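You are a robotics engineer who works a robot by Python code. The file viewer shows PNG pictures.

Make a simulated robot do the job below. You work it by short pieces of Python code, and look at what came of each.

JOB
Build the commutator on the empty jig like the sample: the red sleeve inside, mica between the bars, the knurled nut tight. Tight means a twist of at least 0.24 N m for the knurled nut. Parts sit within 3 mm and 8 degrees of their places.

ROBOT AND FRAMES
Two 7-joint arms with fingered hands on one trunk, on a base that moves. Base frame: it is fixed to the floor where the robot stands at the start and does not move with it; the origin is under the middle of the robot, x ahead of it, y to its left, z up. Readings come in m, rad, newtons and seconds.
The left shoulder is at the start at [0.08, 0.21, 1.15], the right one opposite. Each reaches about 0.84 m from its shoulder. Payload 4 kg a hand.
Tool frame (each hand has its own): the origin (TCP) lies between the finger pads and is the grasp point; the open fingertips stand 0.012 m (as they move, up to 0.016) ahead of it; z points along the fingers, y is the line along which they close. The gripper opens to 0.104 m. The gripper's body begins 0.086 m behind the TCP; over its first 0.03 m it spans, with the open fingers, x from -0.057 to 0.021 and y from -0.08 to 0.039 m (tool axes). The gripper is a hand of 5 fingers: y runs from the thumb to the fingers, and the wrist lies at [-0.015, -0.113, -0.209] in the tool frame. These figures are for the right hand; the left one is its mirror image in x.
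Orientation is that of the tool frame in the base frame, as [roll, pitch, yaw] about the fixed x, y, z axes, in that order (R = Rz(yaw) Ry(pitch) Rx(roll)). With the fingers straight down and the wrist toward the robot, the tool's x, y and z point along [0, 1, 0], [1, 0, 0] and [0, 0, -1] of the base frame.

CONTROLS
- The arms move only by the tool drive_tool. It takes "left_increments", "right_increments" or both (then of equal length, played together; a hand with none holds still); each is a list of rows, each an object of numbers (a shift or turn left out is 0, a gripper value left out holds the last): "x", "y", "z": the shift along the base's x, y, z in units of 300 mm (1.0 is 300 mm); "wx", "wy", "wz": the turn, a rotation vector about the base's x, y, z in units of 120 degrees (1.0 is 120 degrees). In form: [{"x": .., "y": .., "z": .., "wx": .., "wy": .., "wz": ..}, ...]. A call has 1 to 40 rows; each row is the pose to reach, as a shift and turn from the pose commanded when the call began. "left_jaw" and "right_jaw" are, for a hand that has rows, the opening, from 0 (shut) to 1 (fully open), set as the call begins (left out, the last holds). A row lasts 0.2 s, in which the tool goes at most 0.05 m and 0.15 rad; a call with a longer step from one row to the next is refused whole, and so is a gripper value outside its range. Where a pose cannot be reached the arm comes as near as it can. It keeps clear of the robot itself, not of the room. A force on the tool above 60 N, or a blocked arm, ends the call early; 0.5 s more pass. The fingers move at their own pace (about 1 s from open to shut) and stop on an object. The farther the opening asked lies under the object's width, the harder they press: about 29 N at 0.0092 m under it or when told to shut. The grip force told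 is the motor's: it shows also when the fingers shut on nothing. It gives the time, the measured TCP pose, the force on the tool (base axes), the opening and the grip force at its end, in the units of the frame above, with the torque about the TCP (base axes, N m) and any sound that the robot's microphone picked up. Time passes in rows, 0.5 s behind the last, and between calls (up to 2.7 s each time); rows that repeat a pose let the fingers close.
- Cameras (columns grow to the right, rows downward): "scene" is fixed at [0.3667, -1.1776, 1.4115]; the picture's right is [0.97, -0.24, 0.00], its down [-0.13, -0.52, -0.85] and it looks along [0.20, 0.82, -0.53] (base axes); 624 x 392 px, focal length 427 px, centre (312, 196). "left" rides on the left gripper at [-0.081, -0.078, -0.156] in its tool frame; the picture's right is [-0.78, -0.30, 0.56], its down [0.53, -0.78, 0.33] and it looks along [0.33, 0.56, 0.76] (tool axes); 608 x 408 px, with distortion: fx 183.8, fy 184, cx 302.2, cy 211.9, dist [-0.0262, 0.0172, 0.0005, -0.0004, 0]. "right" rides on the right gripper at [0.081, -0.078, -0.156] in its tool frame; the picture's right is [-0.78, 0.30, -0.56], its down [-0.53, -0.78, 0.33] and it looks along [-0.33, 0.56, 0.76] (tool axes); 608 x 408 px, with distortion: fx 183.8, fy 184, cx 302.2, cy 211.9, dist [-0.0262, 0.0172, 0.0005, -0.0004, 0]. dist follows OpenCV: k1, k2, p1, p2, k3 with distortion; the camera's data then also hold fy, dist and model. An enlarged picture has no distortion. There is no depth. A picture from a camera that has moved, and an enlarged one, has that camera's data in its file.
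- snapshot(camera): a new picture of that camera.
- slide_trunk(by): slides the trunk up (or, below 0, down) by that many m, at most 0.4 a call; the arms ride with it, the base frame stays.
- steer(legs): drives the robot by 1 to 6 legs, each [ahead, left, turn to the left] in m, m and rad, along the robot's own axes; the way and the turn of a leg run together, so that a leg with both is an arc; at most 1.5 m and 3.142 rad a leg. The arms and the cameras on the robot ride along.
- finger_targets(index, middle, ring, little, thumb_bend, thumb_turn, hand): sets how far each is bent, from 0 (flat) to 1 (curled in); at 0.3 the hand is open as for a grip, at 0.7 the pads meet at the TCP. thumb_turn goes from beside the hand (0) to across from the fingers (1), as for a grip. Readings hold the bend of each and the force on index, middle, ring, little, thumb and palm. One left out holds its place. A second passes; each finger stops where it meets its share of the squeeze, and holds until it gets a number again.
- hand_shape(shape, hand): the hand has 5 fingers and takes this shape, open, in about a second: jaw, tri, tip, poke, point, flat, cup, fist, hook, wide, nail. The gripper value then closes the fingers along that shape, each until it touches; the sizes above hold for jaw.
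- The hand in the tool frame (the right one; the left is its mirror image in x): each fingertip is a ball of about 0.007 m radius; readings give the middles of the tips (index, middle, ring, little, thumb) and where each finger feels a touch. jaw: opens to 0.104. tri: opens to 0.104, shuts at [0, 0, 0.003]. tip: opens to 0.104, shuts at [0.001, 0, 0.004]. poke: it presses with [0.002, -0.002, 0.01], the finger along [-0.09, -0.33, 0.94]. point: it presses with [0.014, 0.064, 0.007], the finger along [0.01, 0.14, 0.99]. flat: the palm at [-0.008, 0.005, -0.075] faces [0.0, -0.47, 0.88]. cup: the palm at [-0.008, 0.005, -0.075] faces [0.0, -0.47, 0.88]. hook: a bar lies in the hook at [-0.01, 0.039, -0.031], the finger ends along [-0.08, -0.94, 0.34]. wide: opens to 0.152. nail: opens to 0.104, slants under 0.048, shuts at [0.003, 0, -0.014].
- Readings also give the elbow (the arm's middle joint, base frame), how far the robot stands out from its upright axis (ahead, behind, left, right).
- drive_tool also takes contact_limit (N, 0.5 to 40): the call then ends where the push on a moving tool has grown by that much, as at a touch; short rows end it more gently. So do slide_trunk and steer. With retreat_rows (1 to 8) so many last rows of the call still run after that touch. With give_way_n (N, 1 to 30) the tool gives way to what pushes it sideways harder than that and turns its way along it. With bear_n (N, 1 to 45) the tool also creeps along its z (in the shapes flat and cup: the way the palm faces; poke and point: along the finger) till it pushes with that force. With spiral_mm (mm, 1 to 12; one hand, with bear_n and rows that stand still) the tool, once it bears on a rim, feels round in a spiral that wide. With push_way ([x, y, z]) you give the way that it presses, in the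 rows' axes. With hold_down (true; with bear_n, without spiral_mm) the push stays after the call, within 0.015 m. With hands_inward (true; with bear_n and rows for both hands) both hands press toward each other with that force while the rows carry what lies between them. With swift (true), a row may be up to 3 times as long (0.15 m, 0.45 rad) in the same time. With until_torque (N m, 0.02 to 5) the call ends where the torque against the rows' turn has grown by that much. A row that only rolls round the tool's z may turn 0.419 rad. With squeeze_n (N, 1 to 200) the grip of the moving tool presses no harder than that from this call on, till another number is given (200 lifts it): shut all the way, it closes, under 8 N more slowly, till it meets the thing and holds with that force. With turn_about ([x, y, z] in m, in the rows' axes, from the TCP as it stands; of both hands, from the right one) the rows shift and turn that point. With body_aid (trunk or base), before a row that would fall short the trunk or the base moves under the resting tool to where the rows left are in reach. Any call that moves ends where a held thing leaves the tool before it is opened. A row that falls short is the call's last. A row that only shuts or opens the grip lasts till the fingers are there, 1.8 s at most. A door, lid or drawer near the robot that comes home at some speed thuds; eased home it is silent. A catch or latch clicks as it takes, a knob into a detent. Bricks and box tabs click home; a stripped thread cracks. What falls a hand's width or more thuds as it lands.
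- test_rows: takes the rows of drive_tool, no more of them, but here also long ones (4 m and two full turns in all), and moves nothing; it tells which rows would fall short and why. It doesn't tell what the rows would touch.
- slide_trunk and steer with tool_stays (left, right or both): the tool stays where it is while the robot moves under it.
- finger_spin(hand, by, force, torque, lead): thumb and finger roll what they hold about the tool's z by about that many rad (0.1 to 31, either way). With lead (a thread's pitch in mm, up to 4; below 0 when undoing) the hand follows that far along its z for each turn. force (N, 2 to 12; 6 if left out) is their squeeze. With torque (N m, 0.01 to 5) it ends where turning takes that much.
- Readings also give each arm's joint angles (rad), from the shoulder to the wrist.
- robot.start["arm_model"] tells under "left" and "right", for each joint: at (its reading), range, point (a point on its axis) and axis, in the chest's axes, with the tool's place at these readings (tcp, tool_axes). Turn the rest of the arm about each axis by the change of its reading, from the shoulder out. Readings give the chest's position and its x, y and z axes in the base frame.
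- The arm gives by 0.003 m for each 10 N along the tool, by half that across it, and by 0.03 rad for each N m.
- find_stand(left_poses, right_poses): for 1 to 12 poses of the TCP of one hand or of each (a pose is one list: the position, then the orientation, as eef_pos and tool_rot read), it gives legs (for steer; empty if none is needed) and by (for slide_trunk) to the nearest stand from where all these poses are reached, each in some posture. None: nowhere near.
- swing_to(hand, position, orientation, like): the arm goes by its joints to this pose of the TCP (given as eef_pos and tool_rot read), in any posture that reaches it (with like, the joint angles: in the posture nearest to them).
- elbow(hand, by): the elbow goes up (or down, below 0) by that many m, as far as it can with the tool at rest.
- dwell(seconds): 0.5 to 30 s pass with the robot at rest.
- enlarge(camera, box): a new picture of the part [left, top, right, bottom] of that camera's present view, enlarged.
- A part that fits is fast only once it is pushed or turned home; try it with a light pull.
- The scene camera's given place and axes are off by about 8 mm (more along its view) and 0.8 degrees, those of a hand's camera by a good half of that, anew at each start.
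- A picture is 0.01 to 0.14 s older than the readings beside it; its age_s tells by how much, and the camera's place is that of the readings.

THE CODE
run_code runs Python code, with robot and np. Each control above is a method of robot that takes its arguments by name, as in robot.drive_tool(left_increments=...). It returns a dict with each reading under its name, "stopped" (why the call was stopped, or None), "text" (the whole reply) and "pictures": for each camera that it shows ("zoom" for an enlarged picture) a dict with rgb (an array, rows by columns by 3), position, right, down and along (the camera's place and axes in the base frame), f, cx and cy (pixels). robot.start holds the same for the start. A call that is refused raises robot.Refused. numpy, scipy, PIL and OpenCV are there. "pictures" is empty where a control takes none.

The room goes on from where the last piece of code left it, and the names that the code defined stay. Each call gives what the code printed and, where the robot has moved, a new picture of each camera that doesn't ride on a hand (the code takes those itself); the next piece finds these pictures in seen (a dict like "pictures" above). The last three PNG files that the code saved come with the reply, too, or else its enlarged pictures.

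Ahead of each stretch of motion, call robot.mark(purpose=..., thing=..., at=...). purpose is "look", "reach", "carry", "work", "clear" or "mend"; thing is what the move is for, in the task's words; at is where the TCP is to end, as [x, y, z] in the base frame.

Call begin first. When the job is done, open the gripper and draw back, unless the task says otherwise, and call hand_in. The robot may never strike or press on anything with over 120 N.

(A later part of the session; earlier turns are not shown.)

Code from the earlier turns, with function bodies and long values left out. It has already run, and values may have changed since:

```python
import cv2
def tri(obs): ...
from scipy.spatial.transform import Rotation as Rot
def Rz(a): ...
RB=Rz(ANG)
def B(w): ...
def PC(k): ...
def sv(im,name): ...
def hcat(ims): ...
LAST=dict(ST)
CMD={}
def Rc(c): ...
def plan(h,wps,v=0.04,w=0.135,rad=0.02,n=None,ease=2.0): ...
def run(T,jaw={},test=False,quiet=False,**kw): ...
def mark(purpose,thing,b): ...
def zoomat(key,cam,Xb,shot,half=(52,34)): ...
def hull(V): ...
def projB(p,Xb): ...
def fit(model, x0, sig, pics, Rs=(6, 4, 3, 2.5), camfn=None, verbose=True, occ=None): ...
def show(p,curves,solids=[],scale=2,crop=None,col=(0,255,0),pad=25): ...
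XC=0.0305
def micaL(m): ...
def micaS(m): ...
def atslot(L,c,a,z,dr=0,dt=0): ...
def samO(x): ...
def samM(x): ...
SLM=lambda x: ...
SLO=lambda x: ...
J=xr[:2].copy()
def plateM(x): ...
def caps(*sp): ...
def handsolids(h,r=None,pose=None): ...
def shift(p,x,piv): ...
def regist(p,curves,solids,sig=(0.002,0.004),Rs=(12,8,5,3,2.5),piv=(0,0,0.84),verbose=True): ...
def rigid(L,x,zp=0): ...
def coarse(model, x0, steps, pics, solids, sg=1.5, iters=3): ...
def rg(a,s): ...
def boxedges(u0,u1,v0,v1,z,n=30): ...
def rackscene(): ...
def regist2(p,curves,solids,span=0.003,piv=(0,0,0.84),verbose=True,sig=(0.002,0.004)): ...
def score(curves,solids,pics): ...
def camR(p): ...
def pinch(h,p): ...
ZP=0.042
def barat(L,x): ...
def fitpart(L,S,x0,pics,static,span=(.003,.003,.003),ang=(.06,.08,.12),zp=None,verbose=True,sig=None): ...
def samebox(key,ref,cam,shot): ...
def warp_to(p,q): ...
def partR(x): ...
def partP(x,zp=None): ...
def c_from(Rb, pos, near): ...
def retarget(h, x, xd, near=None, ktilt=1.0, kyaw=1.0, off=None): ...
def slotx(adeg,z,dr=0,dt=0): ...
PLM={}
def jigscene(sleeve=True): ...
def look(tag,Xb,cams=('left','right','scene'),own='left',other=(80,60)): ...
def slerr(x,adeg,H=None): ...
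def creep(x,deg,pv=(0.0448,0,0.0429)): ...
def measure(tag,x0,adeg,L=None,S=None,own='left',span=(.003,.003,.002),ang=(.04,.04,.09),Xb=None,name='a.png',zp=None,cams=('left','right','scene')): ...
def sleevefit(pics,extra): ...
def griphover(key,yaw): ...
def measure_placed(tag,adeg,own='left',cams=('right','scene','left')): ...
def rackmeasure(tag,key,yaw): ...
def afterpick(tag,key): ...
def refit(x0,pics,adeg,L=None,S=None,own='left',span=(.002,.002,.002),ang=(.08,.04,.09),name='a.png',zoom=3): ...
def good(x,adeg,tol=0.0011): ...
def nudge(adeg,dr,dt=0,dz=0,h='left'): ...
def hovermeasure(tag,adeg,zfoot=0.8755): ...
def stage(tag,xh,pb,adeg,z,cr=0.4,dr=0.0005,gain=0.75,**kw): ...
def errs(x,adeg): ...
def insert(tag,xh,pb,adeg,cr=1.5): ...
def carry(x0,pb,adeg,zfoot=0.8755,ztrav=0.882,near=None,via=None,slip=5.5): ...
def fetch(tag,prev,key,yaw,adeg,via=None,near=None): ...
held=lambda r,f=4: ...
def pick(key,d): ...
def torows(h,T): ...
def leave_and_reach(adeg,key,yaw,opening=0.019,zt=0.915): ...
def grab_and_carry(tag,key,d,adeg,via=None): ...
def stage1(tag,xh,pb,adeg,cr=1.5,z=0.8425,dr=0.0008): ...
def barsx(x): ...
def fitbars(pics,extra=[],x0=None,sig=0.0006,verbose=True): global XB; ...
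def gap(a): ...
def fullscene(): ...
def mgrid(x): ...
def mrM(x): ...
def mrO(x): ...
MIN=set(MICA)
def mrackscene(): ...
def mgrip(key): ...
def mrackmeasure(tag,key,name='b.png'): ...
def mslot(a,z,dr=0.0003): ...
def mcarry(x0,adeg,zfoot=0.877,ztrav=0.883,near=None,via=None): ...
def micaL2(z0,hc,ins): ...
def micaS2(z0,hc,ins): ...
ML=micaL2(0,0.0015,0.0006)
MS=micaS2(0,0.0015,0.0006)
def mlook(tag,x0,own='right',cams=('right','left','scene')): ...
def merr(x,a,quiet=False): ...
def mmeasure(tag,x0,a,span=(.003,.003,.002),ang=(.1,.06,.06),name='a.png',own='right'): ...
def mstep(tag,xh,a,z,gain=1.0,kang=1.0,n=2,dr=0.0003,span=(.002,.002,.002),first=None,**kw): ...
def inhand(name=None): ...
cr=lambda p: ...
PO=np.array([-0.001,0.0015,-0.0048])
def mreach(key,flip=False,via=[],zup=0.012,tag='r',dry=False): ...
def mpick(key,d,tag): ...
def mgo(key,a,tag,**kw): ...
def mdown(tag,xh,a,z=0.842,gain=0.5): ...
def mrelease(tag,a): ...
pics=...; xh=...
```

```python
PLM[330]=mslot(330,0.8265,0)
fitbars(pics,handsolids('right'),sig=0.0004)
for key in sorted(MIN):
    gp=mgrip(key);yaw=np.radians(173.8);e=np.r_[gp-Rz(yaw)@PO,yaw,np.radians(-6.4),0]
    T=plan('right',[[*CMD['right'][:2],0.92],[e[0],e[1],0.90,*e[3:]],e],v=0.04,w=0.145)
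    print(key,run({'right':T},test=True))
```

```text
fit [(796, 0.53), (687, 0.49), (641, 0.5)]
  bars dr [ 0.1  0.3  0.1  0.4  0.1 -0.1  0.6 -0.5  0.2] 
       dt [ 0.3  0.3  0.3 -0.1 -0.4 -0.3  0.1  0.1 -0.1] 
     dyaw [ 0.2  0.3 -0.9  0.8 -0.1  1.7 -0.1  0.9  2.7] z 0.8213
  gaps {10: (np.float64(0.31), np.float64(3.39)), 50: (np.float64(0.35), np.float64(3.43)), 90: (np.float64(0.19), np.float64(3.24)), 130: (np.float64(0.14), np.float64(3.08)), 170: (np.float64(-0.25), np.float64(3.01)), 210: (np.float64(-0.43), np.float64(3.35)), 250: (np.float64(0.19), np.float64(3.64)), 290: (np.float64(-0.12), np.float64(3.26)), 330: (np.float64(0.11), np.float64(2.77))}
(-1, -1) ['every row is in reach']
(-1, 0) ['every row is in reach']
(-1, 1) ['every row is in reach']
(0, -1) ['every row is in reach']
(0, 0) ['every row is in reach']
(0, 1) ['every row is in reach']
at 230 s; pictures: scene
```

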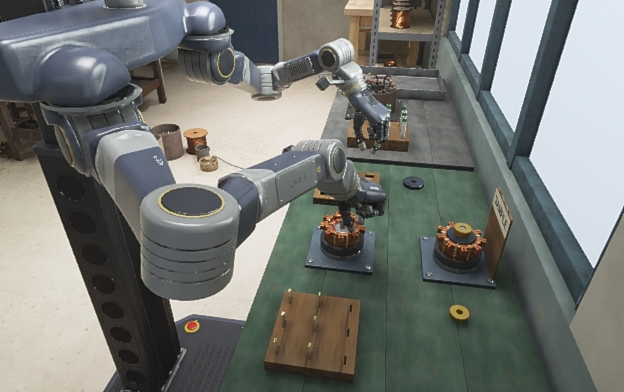

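```python
key=(0,-1)
d,p=mreach(key,tag='m4a')
if np.abs(d[:2]).max()<0.003:
    r=mpick(key,d*[0.6,0.6,1]+[0,0,-0.0002],'m4')
```

```text
t=232.5 right: at [-0.0214 -0.2979  0.8689] yaw -6.2 | meas-cmd mm [-0.4  1.   2. ] rot deg [0.12 0.17 0.04] | F [0.3 0.4 0.9] T [ 0.02 -0.03  0.  ] open 0.0133 grip 0.2 ff [0.1, 0.1, 0.1, 0.0, 0.0, 0.0] stopped None
    {"right joints allow a turn about the tool's z of": [1.92, -0.524]}
  reg mm [-1.21  0.78  0.87] deg [-0.14 -0.05 -0.06] score 0.85
  to go mm [ -1.3  -0.1 -17. ] pinch-cmd [ 0.4  1.7 -3.8]
  reg mm [-0.6   0.8  -0.76] deg [-0.14  0.01 -0.09] score 0.85
  to go mm [-0.6  1.2  0.6] pinch-cmd [ 0.6  0.5 -4.1]
t=234.2 right: at [-0.0227 -0.2984  0.8527] yaw -5.9 | meas-cmd mm [-0.5 -0.3  2.6] rot deg [-0.05  0.2  -0.25] | F [ 1.  -0.5  1. ] T [-0.01  0.01 -0.01] open 0.0 grip 5.0 ff [2.5, 0.0, 0.0, 0.1, 2.3, 0.1] stopped None
    {'right_touch': [[0.0003, 0.0027, 0.0032], None, None, None, [0.0006, -0.0014, 0.0048]], "right joints allow a turn about the tool's z of": [1.047, -0.524]}
  reg mm [-0.88  0.85 -0.17] deg [-0.14 -0.13 -0.03] score 0.82
  to go [-0.1 -0.  -0.6]
at 234 s; pictures: scene, b.png
```

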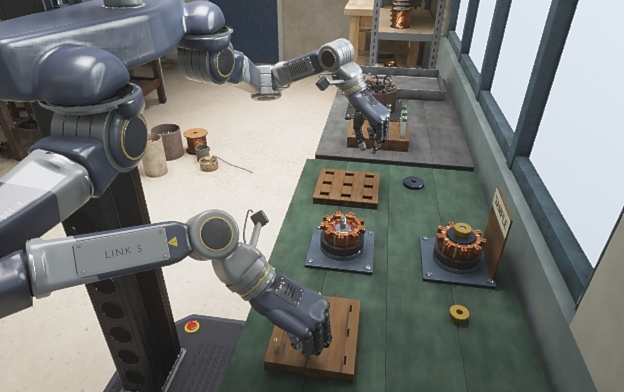

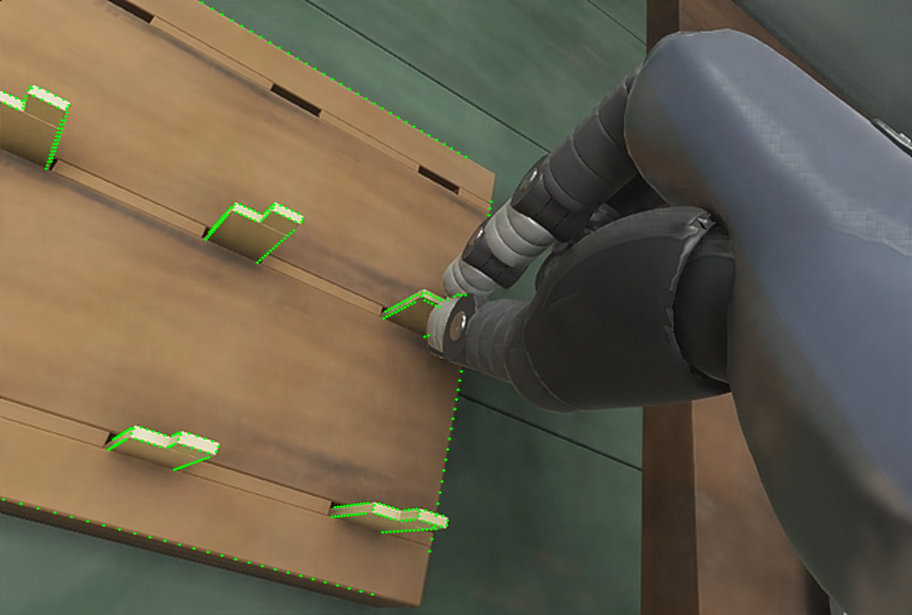

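```python
def mcarry(x0,adeg,zfoot=0.877,ztrav=0.883,near=None,via=None,bias=(0,-0.0012,0),fv=0.8):
    c=CMD['right'].copy()
    e=retarget('right',x0,mslot(adeg,zfoot),near=near);e[:3]+=bias
    zt=e[2]+ztrav-zfoot;z1=c[2]+0.062
    wp=[[c[0],c[1],c[2]+0.021],[c[0],c[1],min(z1,zt),c[3]+np.clip((e[3]-c[3])*0.3,-.3,.3)]]+([[*via,zt,c[3]+(e[3]-c[3])*fv,*e[4:]]] if via is not None else [])+[[e[0],e[1],zt,*e[3:]],e]
    T=plan('right',wp,v=0.03,w=0.145,rad=[0.005,0.012]+([0.03] if via is not None else [])+[min(0.012,zt-e[2])])
    s=c.copy();s[2]+=0.004;T=np.vstack([s[None],T,T[-1:]])
    # clearance of the strip from the stud
    Rel=(partR(x0).T@RB.T@Rc(c));dmin=1
    P0=(np.array([[x,0,0] for x in np.linspace(.0231,.0379,5)])-[XC,0,ZP])@partR(x0).T+partP(x0)-c[:3]
    for k in range(len(T)-1):
        for f in np.linspace(0,1,6):
            t=T[k]*(1-f)+T[k+1]*f;P=P0@(RB.T@Rc(t)@Rc(c).T@RB).T+t[:3]
            if P[:,2].min()<0.894:dmin=min(dmin,np.linalg.norm(P[:,:2]-J,axis=1).min()-0.006)
    print('  rows',len(T),'stud clearance mm',round(dmin*1000,1))
    tr=run({'right':T},test=True)
    if tr!=['every row is in reach'] or dmin<0.009:print(tr);return None
    mark('carry','mica',e-[0,0,zfoot-0.842,0,0,0])
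    return run({'right':T})
xh,pics=mgo(key,10,'m4d')
```

```text
rows 17 stud clearance mm 14.3
t=238.0 right: at [0.0309 0.0045 0.9219] yaw 94.7 | meas-cmd mm [-1.5  1.   1.4] rot deg [0.18 0.05 0.1 ] | F [ 0.4 -0.   1. ] T [-0.01  0.01  0.02] open 0.0 grip 5.3 ff [4.4, 0.0, 0.0, 0.1, 4.4, 0.0] stopped None
    {'right_touch': [[0.0008, 0.0022, 0.004], None, None, None, [0.0009, 0.0005, 0.0037]], "right joints allow a turn about the tool's z of": [0.524, -2.269]}
  reg Rm4d [-0.9 -0.4  0.2] 0.67;  reg Lm4d [-1.   2.1  0.3] 0.65;  reg Sm4d [ 0.1  0.6 -0.4] 0.75;
  part [0.0282 0.0055 0.8774] yaw 7.1 tilt rad/tan 1.9 0.8 sd [0.13 0.17 0.1 ] [0.9 0.3 0.3] score [np.float64(0.78), np.float64(0.74), np.float64(0.81)]
  gap 10: foot dr -2.66 dt 0.35 z 0.8774 | top dr -2.15 dt -1.10 | dyaw -3.9
  pinch in mica [33.7 -0.5 39. ]
at 238 s; pictures: scene, a.png
```

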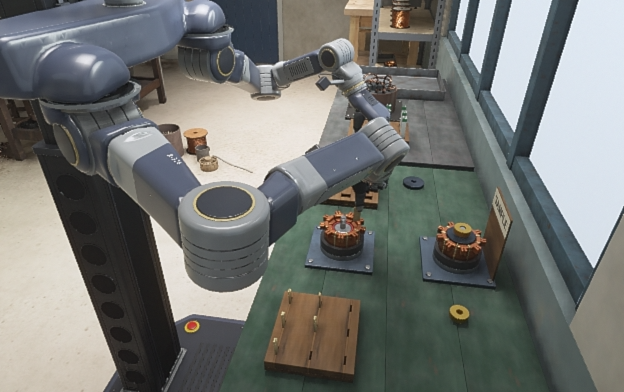

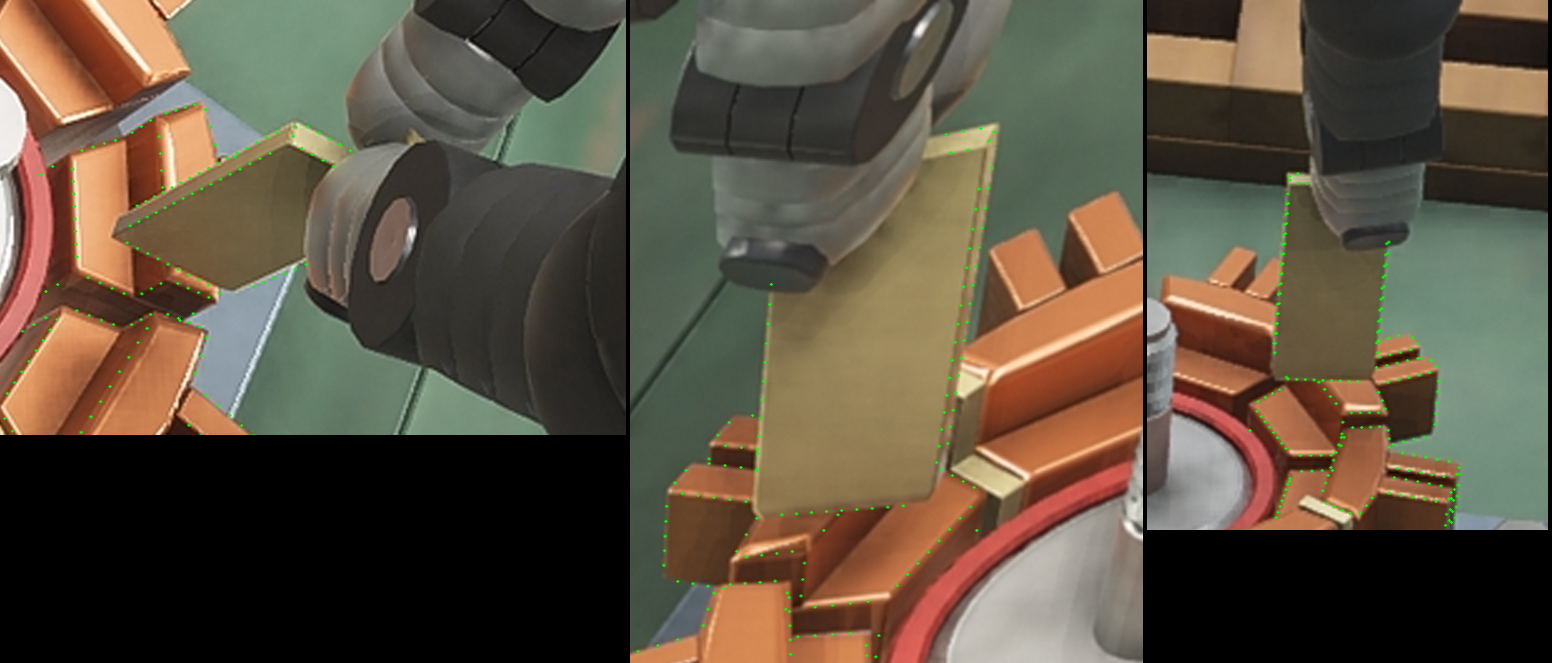

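```python
xh,pics=mstep('m4e',xh,10,0.8725,gain=0.85,kang=0.8,n=1)
```

```text
t=238.7 right: at [0.0332 0.0056 0.9164] yaw 97.9 | meas-cmd mm [-1.   0.7  0.7] rot deg [0.03 0.02 0.05] | F [1.1 1.  0.3] T [0.   0.02 0.01] open 0.0 grip 5.2 ff [4.4, 0.0, 0.0, 0.0, 4.4, 0.0] stopped None
    {'right_touch': [[0.0005, 0.0023, 0.0041], None, None, None, [0.0009, -0.0002, 0.0028]], "right joints allow a turn about the tool's z of": [0.698, -2.269]}
  reg Rm4e [ 0.1 -0.7 -0.3] 0.67;  reg Lm4e [-0.8  2.1  0.1] 0.65;  reg Sm4e [ 0.1  0.4 -0.3] 0.76;
  part [0.0296 0.007  0.8727] yaw 13.4 tilt rad/tan 0.2 0.3 sd [0.12 0.17 0.1 ] [0.9 0.3 0.3] score [np.float64(0.78), np.float64(0.77), np.float64(0.72)]
  gap 10: foot dr -0.73 dt 0.27 z 0.8727 | top dr -0.54 dt 0.10 | dyaw 2.4
  pinch in mica [33.7 -1.  39.1]
at 239 s; pictures: scene, a.png
```

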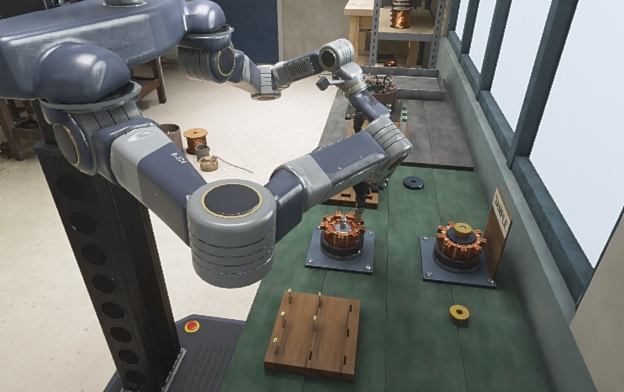

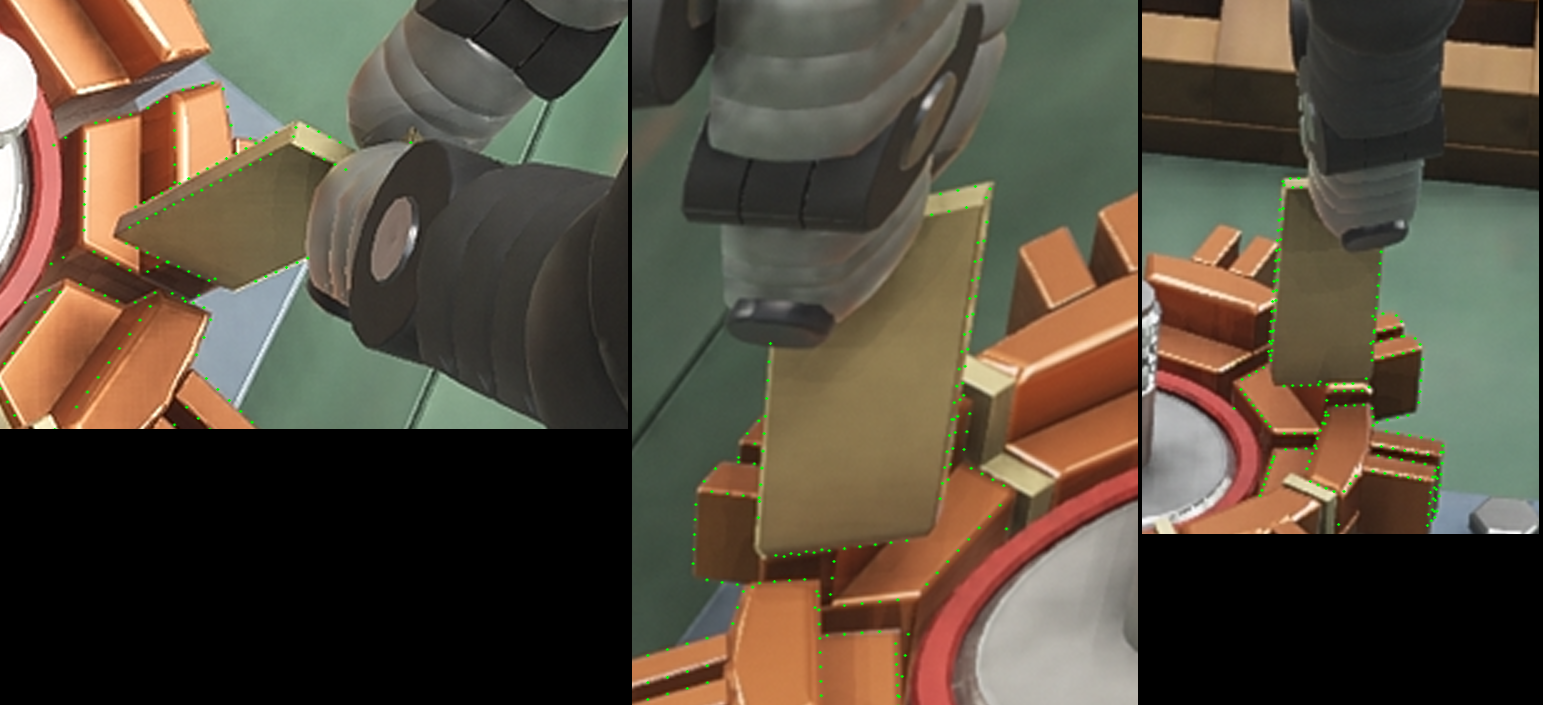

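```python
xh,pics=mstep('m4f',xh,10,0.8625,gain=0.9,kang=0.5,first=0.001,n=2,contact_limit=2.5)
f,t,dy=merr(xh,10,True)
if not LAST['stopped'] and xh[2]<0.8645 and abs(f[1])<0.001 and abs(t[1])<0.0015 and -0.0007<f[0]<0.0015:
    xh,pics=mdown('m4g',xh,10,z=0.8425,gain=0.7)
```

```text
t=239.6 right: at [0.0342 0.0061 0.906 ] yaw 96.7 | meas-cmd mm [-0.9  1.3  0.6] rot deg [-0.02  0.33  0.07] | F [-0.3 -0.3  0.5] T [ 0.02 -0.01  0.03] open 0.0 grip 5.0 ff [4.4, 0.0, 0.0, 0.0, 4.4, 0.0] stopped None
    {'right_touch': [[0.0009, 0.0022, 0.0043], None, None, None, [0.0012, -0.0003, 0.0027]], "right joints allow a turn about the tool's z of": [0.524, -2.269]}
  reg Rm4f [-0.1 -1.7 -0.8] 0.65;  reg Lm4f [-0.8  1.9  0.1] 0.66;  reg Sm4f [ 0.1  0.2 -0.1] 0.75;
  part [0.0315 0.0066 0.862 ] yaw 12.1 tilt rad/tan 0.3 0.1 sd [0.13 0.17 0.14] [0.9 0.3 0.3] score [np.float64(0.78), np.float64(0.76), np.float64(0.77)]
  gap 10: foot dr 1.26 dt -0.37 z 0.8620 | top dr 1.35 dt -0.58 | dyaw 1.1
  pinch in mica [33.8 -1.  39.2]
t=240.8 right: at [0.0336 0.007  0.8867] yaw 96.1 | meas-cmd mm [-0.8  2.   0.8] rot deg [-0.2   0.36 -0.07] | F [-0.6 -0.7  0.4] T [-0.01 -0.01  0.  ] open 0.0 grip 4.9 ff [4.3, 0.0, 0.1, 0.0, 4.6, 0.0] stopped None
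    {'right_touch': [[0.0007, 0.002, 0.0039], None, None, None, [0.0008, -0.0002, 0.0044]], "right joints allow a turn about the tool's z of": [0.524, -2.269]}
  reg Rm4g [-0.3 -0.9  0.1] 0.63;  reg Lm4g [-0.9  1.8 -0. ] 0.66;  reg Sm4g [ 0.1  0.4 -0.3] 0.75;
  part [0.0298 0.0077 0.8423] yaw 9.1 tilt rad/tan -1.9 -0.7 sd [0.14 0.2  0.15] [1.8 0.7 0.4] score [np.float64(0.87), np.float64(0.81), np.float64(0.69)]
  gap 10: foot dr 0.34 dt -0.56 z 0.8424 | top dr -0.12 dt 0.82 | dyaw -1.9
  pinch in mica [33.9 -0.5 38.8]
at 241 s; pictures: scene, a.png
```

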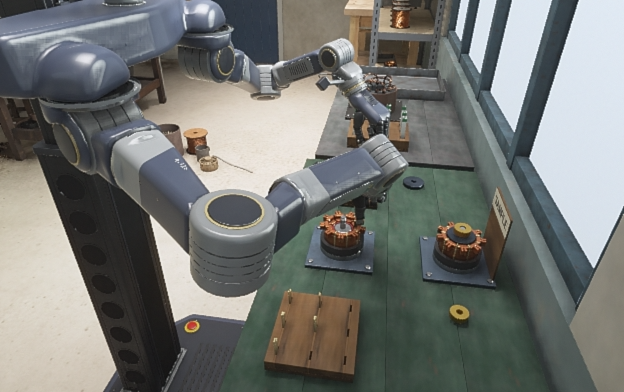

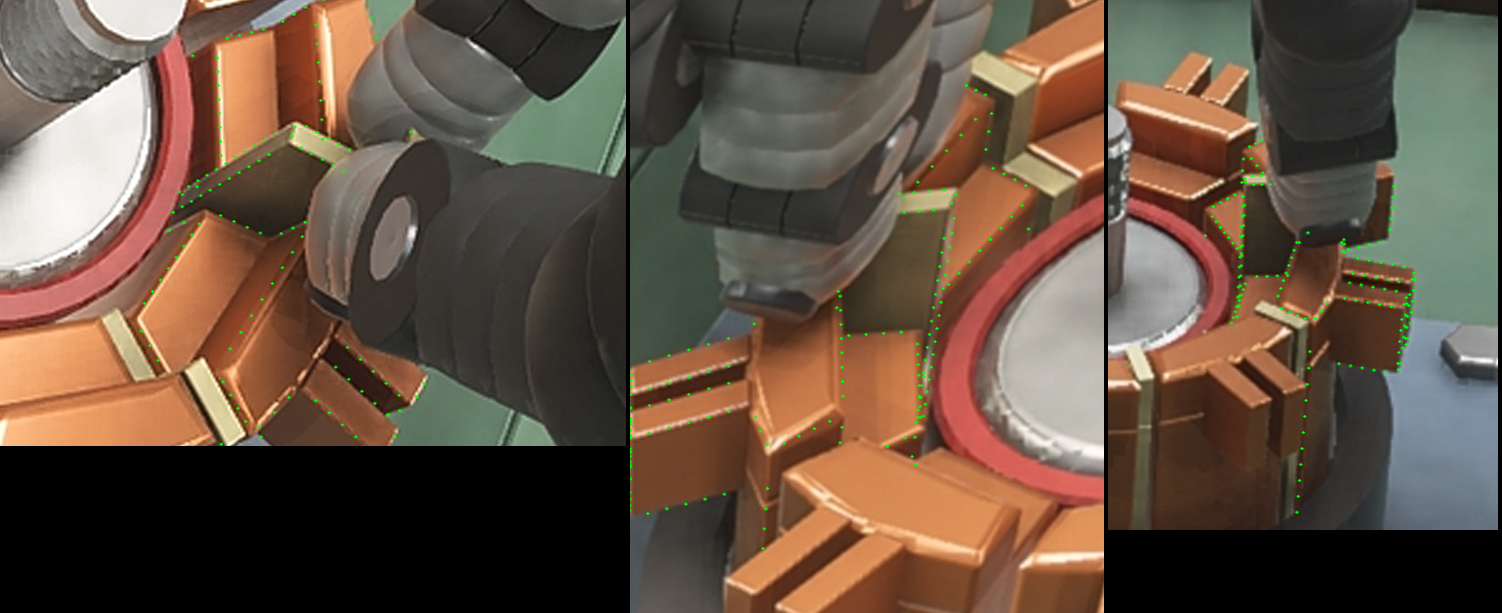

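```python
xh,pics=mrelease('m4h',10)
```

```text
reg Rm4h [-1.  -0.4 -0.3] 0.64;  reg Lm4h [-0.9  1.6 -0.1] 0.67;  reg Sm4h [ 0.1  0.5 -0.3] 0.76;
  part [0.0305 0.0064 0.8276] yaw 16.9 tilt rad/tan -2.6 0.4 sd [0.11 0.15 0.18] [1.5 1.  0.4] score [np.float64(0.47), np.float64(0.62), np.float64(0.65)]
  gap 10: foot dr 0.17 dt -2.56 z 0.8277 | top dr 0.24 dt -0.63 | dyaw 6.0
at 243 s; pictures: scene, b.png
```

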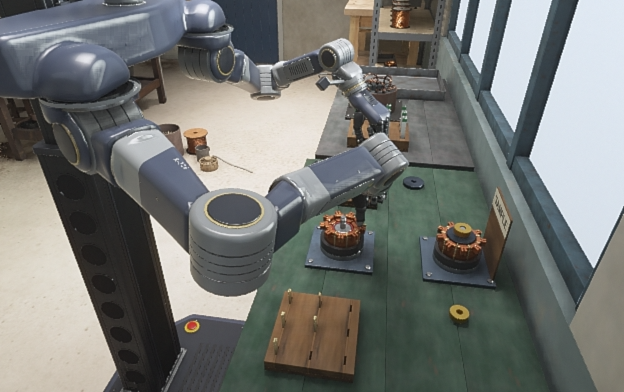

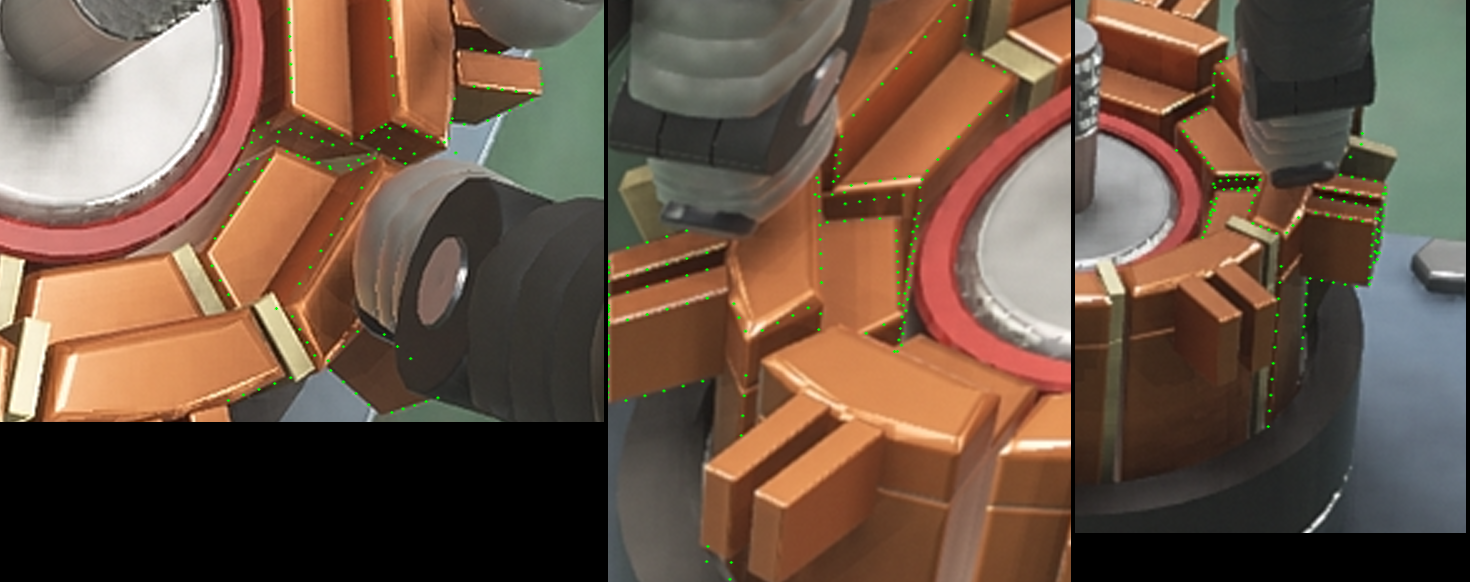

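```python
Xb=[0.045,0.009,0.86]
zoomat('Lq1','left',Xb,'Lq1',(66,46));zoomat('Sq1','scene',Xb,'Sq1',(52,34));zoomat('Rq1','right',Xb,'Rq1',(70,50))
ims=[np.ascontiguousarray(PC(k)['rgb']).astype(np.uint8) for k in('Lq1','Sq1','Rq1')]
ims=[cv2.resize(i,None,fx=1.5,fy=1.5,interpolation=cv2.INTER_CUBIC) for i in ims]
sv(hcat(ims[:2]),'a.png');sv(ims[2],'b.png');print(LAST['text'])
```

```text
t: 242.5
left_eef_pos: [0.7421, -0.2601, 0.9297]
left_tool_rot: [-3.141, 0.001, 0.731]
left_ft_force: [0.2, -0.2, 0.3]
left_torque: [0.05, -0.02, -0.02]
left_opening: 0.0148
left_grasp_force: 0.1
left_shape: tip
left_bend: [0.64, 0.93, 0.95, 0.96, 0.64, 1.0]
left_finger forces: [0.1, 0.0, 0.0, 0.0, 0.1, 0.0]
left_fingertips: [[-0.0009, 0.0135, 0.0038], [0.008, -0.0039, -0.0468], [0.0248, -0.0063, -0.0558], [0.0374, -0.0081, -0.0625], [-0.0001, -0.0133, 0.0039]]
left_joint angles: [1.269, 1.115, -1.267, 1.953, 1.164, -1.354, 0.093]
left_elbow: [0.5297, 0.0667, 1.0102]
right_eef_pos: [0.6423, -0.4874, 0.8889]
right_tool_rot: [3.06, 0.01, 2.848]
right_ft_force: [0.3, 0.5, 0.2]
right_torque: [-0.01, 0.01, -0.03]
right_opening: 0.0124
right_grasp_force: 0.2
right_shape: tip
right_bend: [0.64, 0.94, 0.95, 0.97, 0.65, 1.0]
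right_finger forces: [0.0, 0.0, 0.1, 0.1, 0.0, 0.0]
right_fingertips: [[0.0007, 0.0136, 0.0041], [-0.0091, -0.0046, -0.0483], [-0.0258, -0.0069, -0.0562], [-0.0357, -0.0082, -0.0624], [0.0001, -0.0147, 0.0032]]
right_joint angles: [0.532, 1.442, -1.634, 1.482, 1.995, -0.977, -0.915]
right_elbow: [0.3695, -0.791, 1.1111]
right joints allow a turn about the tool's z of: [0.524, -2.269]
trunk travel left (down, up): [-0.521, 0.319]
robot x, y, heading: [0.2172, -0.3149, -0.399]
stands out: [0.538, 0.27, 0.547, 0.442]
chest position: [0.2202, -0.3161, 1.1459]
chest axes: [[0.9211, -0.3893, -0.0025], [0.3893, 0.9211, -0.0006], [0.0026, -0.0004, 1.0]]
at 243 s; pictures: a.png, b.png
```

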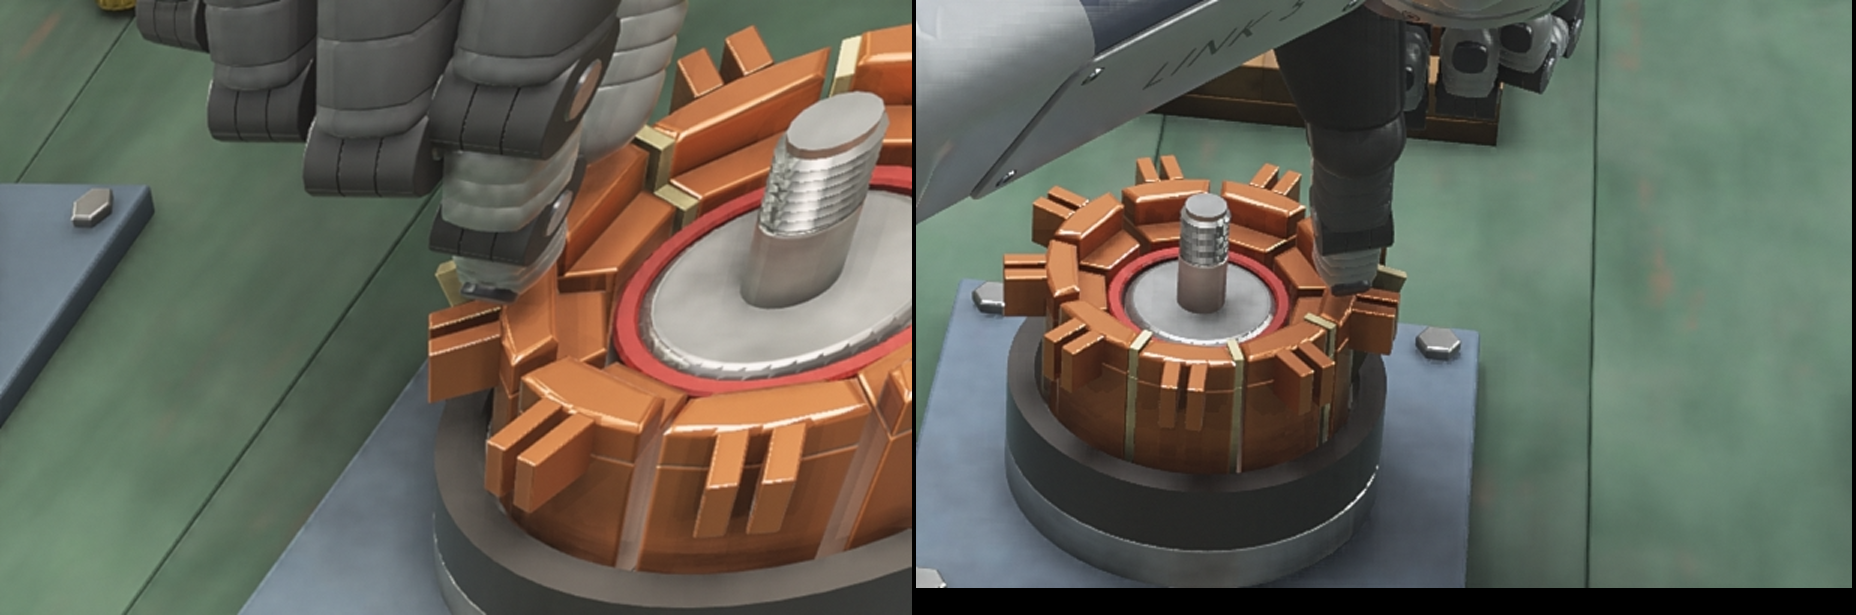

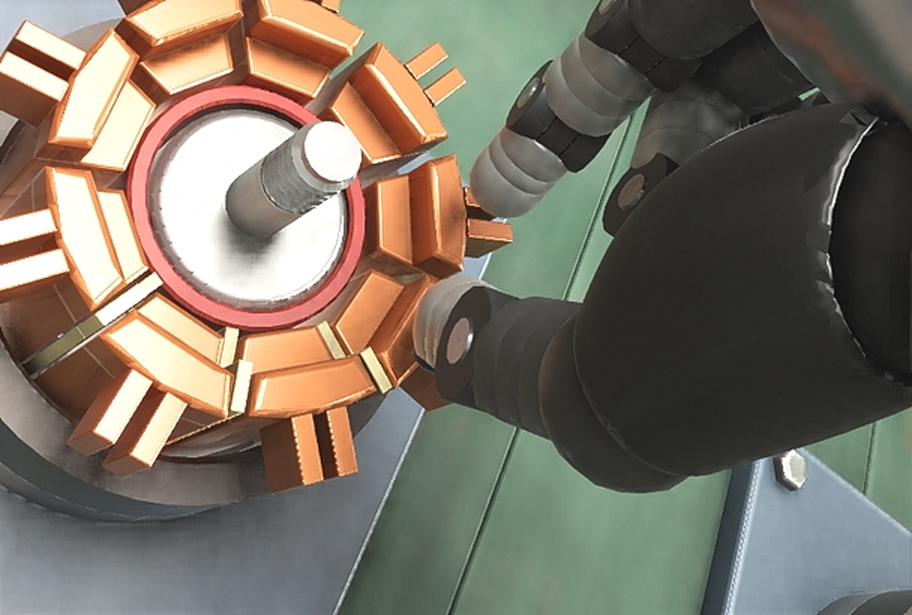

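```python
cu,so=fullscene();so=so+handsolids('right')
P3=[regist2(PC(k),cu,so,span=0.004,piv=(0.02,0,0.86)) for k in('Lq1','Sq1','Rq1')]
def crop(p,X,h=45,s=6):
    uv=projB(p,np.array([X]))[0];x0,y0=int(uv[0]-h),int(uv[1]-h)
    im=np.ascontiguousarray(p['rgb']).astype(np.uint8)[y0:y0+2*h,x0:x0+2*h];print(x0,y0)
    im=np.clip((im/255.)**0.7*255,0,255).astype(np.uint8)
    return cv2.resize(im,None,fx=s,fy=s,interpolation=cv2.INTER_CUBIC)
sv(hcat([crop(p,[0.044,0.009,0.862],52) for p in P3]),'a.png')
```

```text
  reg mm [-0.91  1.99  0.24] deg [ 0.09 -0.06 -0.01] score 0.68
  reg mm [ 0.1   0.71 -0.47] deg [-0.04  0.01  0.04] score 0.76
  reg mm [-0.95 -0.27 -0.38] deg [ 0.12  0.08 -0.14] score 0.68
261 143
258 144
257 151
at 243 s; pictures: a.png
```

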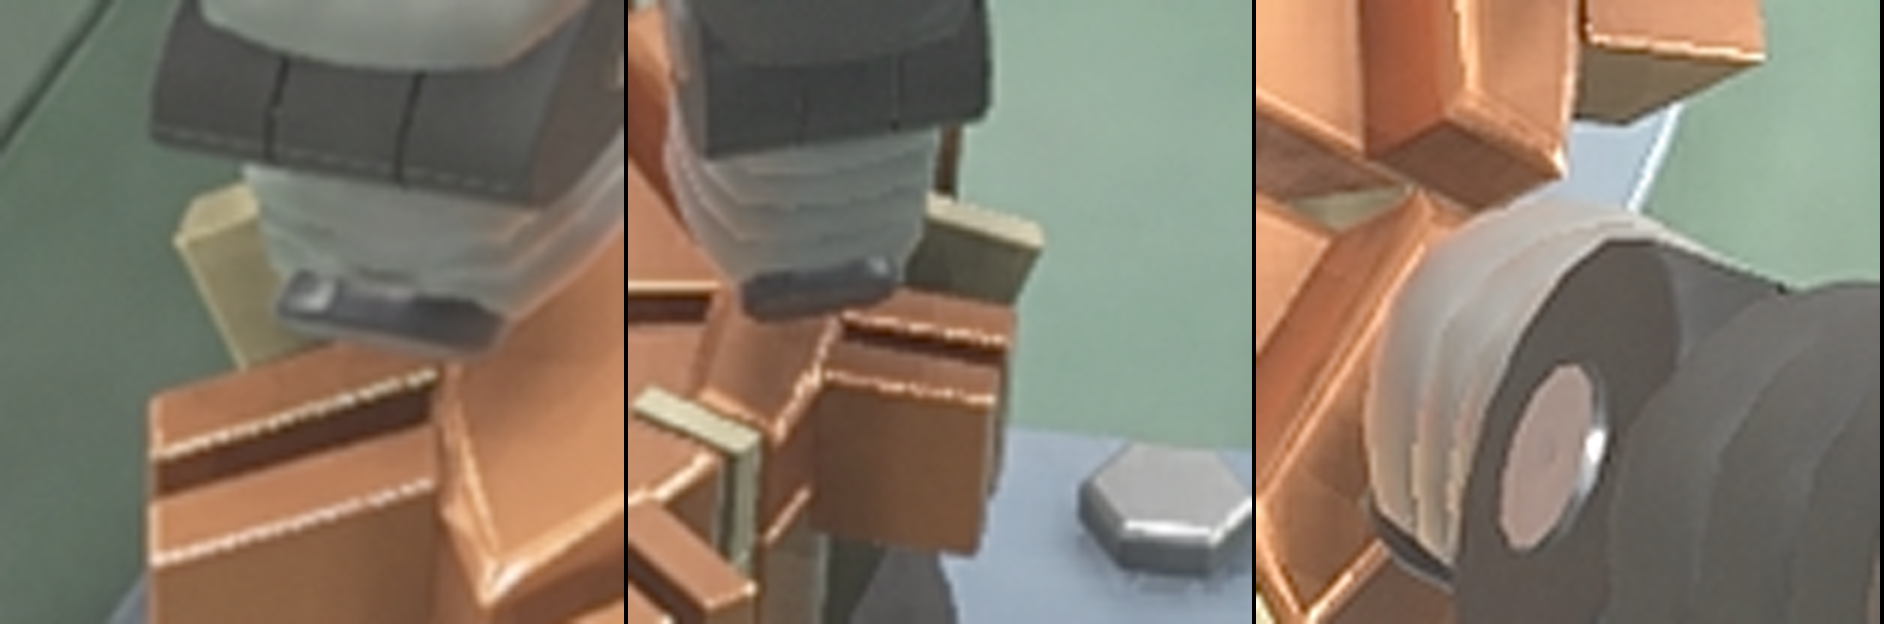

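```python
X,e=tri([(P3[0],(261+184/6-.4,143+219/6-.4)),(P3[1],(258+410/6-.4,144+235/6-.4))]);print(X,e)
Xb_=B(X) if X[0]>0.3 else X
Rr=Rz(np.radians(10));q=(Xb_-[*J,0])@Rr;print('corner r,t,z',q)
best=[]
for th in np.radians(np.arange(10,36,2.)):
    Rm=Rr@Rot.from_rotvec([0,th,0]).as_matrix();P=Xb_-Rm@(np.array([0.0379,0,0.044])-[XC,0,ZP])
    x=np.r_[P-[0,0,ZP],np.radians(10),0,th]
    x,sd=fit(lambda x:barat(ML,x),x,[.001,.001,.001,.02,.02,.03],P3,Rs=(4,3,2.5),occ=lambda x:so+[hull(c) for c in barat(MS,x)],verbose=False)
    s=[round(score(barat(ML,x),so+[hull(c) for c in barat(MS,x)],[p]),2) for p in P3];best.append((sum(s),x))
    cs=(barat([np.array([[.0231,0,0],[.0379,0,0],[.0379,0,.044],[.0303,0,.044],[.0231,0,.0355]])],x)[0]-[*J,0])@Rr
    print(round(np.degrees(th)),np.degrees(x[3:]).round(1),s,(cs[:,[0,2]]*1000).round(1).tolist())
xt=max(best,key=lambda b:b[0])[1]
sb=so+[hull(c) for c in barat(MS,xt)]
sv(hcat([show(p,barat(ML,xt),sb,3,np.r_[projB(p,np.array([[0.04,0.009,0.855]]))[0]-105,projB(p,np.array([[0.04,0.009,0.855]]))[0]+105]) for p in P3]),'a.png')
```

```text
[ 0.6578 -0.4903  0.8681] [np.float64(0.2), np.float64(0.2)]
corner r,t,z [ 0.0498 -0.      0.8681]
10 [10.   0.1 10.1] [np.float64(0.32), np.float64(0.6), np.float64(0.48)] [[27.3, 827.8], [41.9, 825.2], [49.6, 868.5], [42.1, 869.8], [33.5, 862.7]]
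12 [ 9.9 -0.1 12. ] [np.float64(0.54), np.float64(0.59), np.float64(0.29)] [[26.0, 828.7], [40.5, 825.6], [49.6, 868.7], [42.2, 870.2], [33.4, 863.4]]
14 [ 9.6  0.4 14. ] [np.float64(0.38), np.float64(0.65), np.float64(0.64)] [[24.6, 829.2], [39.0, 825.6], [49.6, 868.3], [42.3, 870.2], [33.2, 863.7]]
16 [ 9.8  0.1 16.3] [np.float64(0.47), np.float64(0.6), np.float64(0.67)] [[23.2, 830.1], [37.4, 826.0], [49.7, 868.2], [42.4, 870.3], [33.1, 864.2]]
18 [10.1  0.2 18.7] [np.float64(0.62), np.float64(0.79), np.float64(0.68)] [[21.8, 831.1], [35.8, 826.4], [49.9, 868.0], [42.7, 870.5], [33.2, 864.7]]
20 [10.  -0.1 19.8] [np.float64(0.69), np.float64(0.77), np.float64(0.76)] [[21.2, 831.6], [35.2, 826.5], [50.1, 867.9], [42.9, 870.5], [33.3, 865.0]]
22 [10.1  0.2 21.8] [np.float64(0.53), np.float64(0.66), np.float64(0.58)] [[20.0, 832.4], [33.8, 826.9], [50.1, 867.8], [43.1, 870.6], [33.2, 865.4]]
24 [10.2 -0.1 24.2] [np.float64(0.45), np.float64(0.64), np.float64(0.68)] [[18.4, 833.9], [31.9, 827.9], [49.9, 868.0], [43.0, 871.1], [33.0, 866.3]]
26 [10.1  0.2 25.9] [np.float64(0.4), np.float64(0.63), np.float64(0.49)] [[17.4, 834.6], [30.7, 828.2], [49.9, 867.8], [43.1, 871.1], [32.9, 866.6]]
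28 [10.  -0.1 28.1] [np.float64(0.51), np.float64(0.6), np.float64(0.29)] [[15.8, 835.6], [28.9, 828.7], [49.6, 867.5], [42.9, 871.0], [32.5, 866.9]]
30 [10.  -0.1 30.4] [np.float64(0.52), np.float64(0.58), np.float64(0.38)] [[14.4, 837.1], [27.1, 829.7], [49.4, 867.6], [42.8, 871.5], [32.3, 867.8]]
32 [10.1 -0.  32.5] [np.float64(0.42), np.float64(0.6), np.float64(0.37)] [[13.4, 838.6], [25.9, 830.7], [49.5, 867.8], [43.1, 871.9], [32.5, 868.6]]
34 [10.1 -0.3 34.5] [np.float64(0.4), np.float64(0.53), np.float64(0.37)] [[12.8, 839.7], [25.0, 831.3], [49.9, 867.6], [43.6, 871.9], [32.9, 869.0]]
at 243 s; pictures: a.png
```

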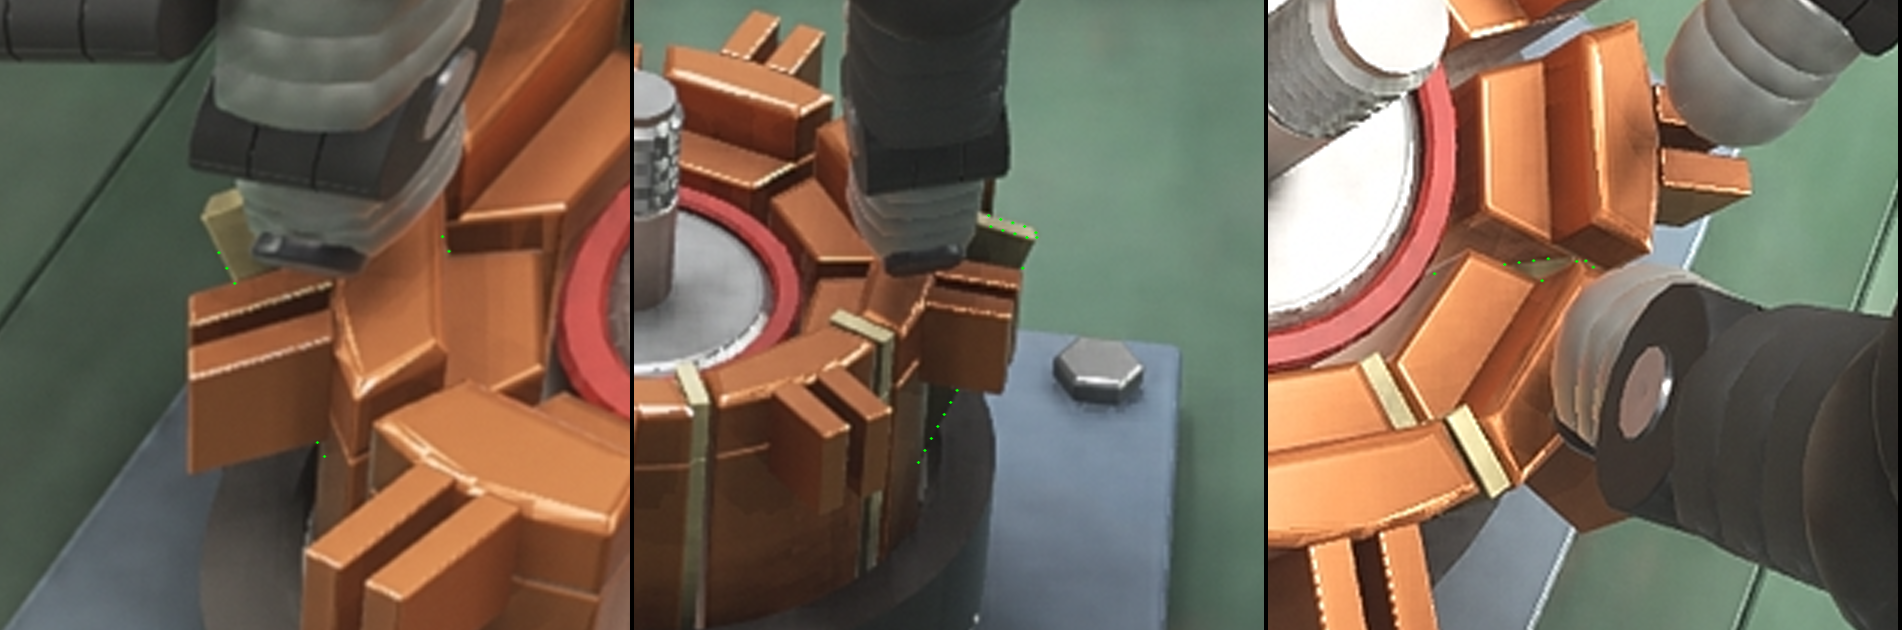

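```python
def Rb(c): return RB.T@Rc(c)
def rtz(a,r,t,z): return np.array([*J,0])+Rz(np.radians(a))@np.array([r,t,z])
def tortz(a,X): return (np.array(X)-[*J,0])@Rz(np.radians(a))
c=CMD['right'].copy();print(c)
tipi=np.array([0.001,0.0295,0.0068])
def cmd_for_tip(X,tip,c,off): 
    e=c.copy();e[:3]=X-Rb(c)@tip-off;return e
off=pinch('right',P3[2])-Rb(c)@np.array([0.0005,0,0.0038])-c[:3];print('off',off)
e1=cmd_for_tip(rtz(10,0.061,-0.0005,0.889),tipi,c,off);e2=cmd_for_tip(rtz(10,0.061,-0.0005,0.875),tipi,c,off)
T=plan('right',[[c[0],c[1],c[2]+0.008],e1,e2],v=0.012,rad=[0.005,0.006]);T=np.vstack([T,T[-1:]])
print(T.round(4));print(run({'right':T},test=True))
for t in T:print((tortz(10,t[:3]+off+Rb(t)@tipi)*1000).round(1),(tortz(10,t[:3]+off+Rb(t)@(tipi*[1,-1,1]))*1000).round(1))
```

```text
[ 0.0344  0.005   0.8879  1.6765 -0.0802 -0.0162]
off [-0.0005  0.0022 -0.0001]
[[ 0.0347  0.0048  0.8936  1.6765 -0.0802 -0.0162]
 [ 0.043  -0.0021  0.8952  1.6765 -0.0802 -0.0162]
 [ 0.0518 -0.0095  0.8945  1.6765 -0.0802 -0.0162]
 [ 0.0607 -0.0169  0.8938  1.6765 -0.0802 -0.0162]
 [ 0.0649 -0.0204  0.8853  1.6765 -0.0802 -0.0162]
 [ 0.0649 -0.0204  0.8795  1.6765 -0.0802 -0.0162]
 [ 0.0649 -0.0204  0.8795  1.6765 -0.0802 -0.0162]]
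['every row is in reach']
[ 35.7  29.6 889.1] [ 31.6 -29.1 884.4]
[ 42.6  21.3 890.7] [ 38.6 -37.3 886. ]
[ 50.1  12.5 890. ] [ 46.  -46.2 885.3]
[ 57.5   3.7 889.3] [ 53.5 -55.  884.6]
[ 61.   -0.5 880.8] [ 57.  -59.2 876.1]
[ 61.   -0.5 875. ] [ 57.  -59.2 870.3]
[ 61.   -0.5 875. ] [ 57.  -59.2 870.3]
at 243 s; pictures: scene
```

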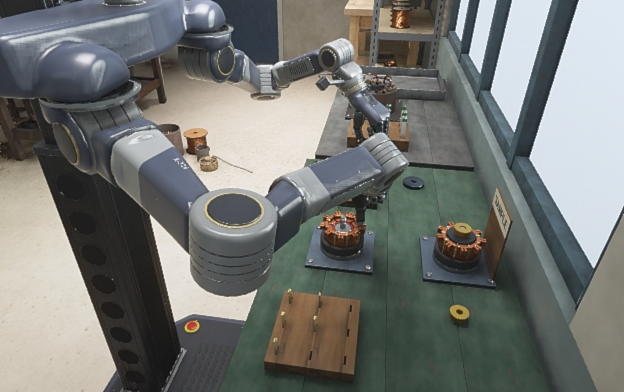

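```python
mark('mend','mica',e2)
r=run({'right':T},jaw={'right':0.045});print(r['right_fingertips'])
def look3(tag,Xb,cams=('left','scene','right'),own='right',extra=[]):
    cu,so=fullscene();so=so+handsolids(own)+extra;out=[]
    for cm in cams:
        k=cm[0].upper()+tag;zoomat(k,cm,Xb,k,(52,34) if cm=='scene' else (66,46))
        out.append(regist2(PC(k),cu,so,span=0.005,piv=(Xb[0]*0.5,Xb[1]*0.5,0.86)))
    return out,so
def ball(p,X,rad=0.007,n=40):
    o=B(p['position']);d=(X-o)/np.linalg.norm(X-o);a=np.cross(d,[0,0,1.]);a/=np.linalg.norm(a);b=np.cross(d,a);t=np.linspace(0,2*np.pi,n)
    return X+rad*(np.outer(np.cos(t),a)+np.outer(np.sin(t),b))
P3,so=look3('q2',[0.035,0.006,0.862])
c=CMD['right'];tipi=np.array(r['right_fingertips'][0]);Xi=pinch('right',P3[2])+Rb(c)@(tipi-[0.0005,0,0.0038]);print('index',tortz(10,Xi)*1000)
def view3(P3,curves,Xc,h=105,s=3,balls=[],name='a.png'):
    sv(hcat([show(p,curves+[ball(p,b) for b in balls],[],s,np.r_[np.maximum(projB(p,np.array([Xc]))[0]-h,0),projB(p,np.array([Xc]))[0]+h]) for p in P3]),name)
view3(P3,barat(ML,xt),[0.048,0.009,0.865],balls=[Xi])
```

```text
t=244.1 right: at [ 0.0631 -0.0194  0.8804] yaw 96.3 | meas-cmd mm [-1.7  1.   0.9] rot deg [-0.08  0.37 -0.18] | F [-0.6 -0.6  0.1] T [-0.01 -0.01  0.03] open 0.044 grip 0.1 ff [0.0, 0.0, 0.0, 0.1, 0.0, 0.0] stopped None
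    {"right joints allow a turn about the tool's z of": [0.524, -2.094]}
[[0.001, 0.0304, 0.0038], [-0.0087, -0.0031, -0.0473], [-0.0258, -0.0069, -0.0562], [-0.0355, -0.0086, -0.0607], [-0.0003, -0.0309, 0.0031]]
  reg mm [-0.93  1.94  0.09] deg [ 0.11 -0.12 -0.01] score 0.68
  reg mm [ 0.12 -0.27  0.27] deg [0.02 0.08 0.05] score 0.56
  reg mm [-1.1   0.37  0.07] deg [ 0.11 -0.01 -0.17] score 0.68
index [ 61.0328  -0.1199 877.2432]
at 244 s; pictures: scene, a.png
```

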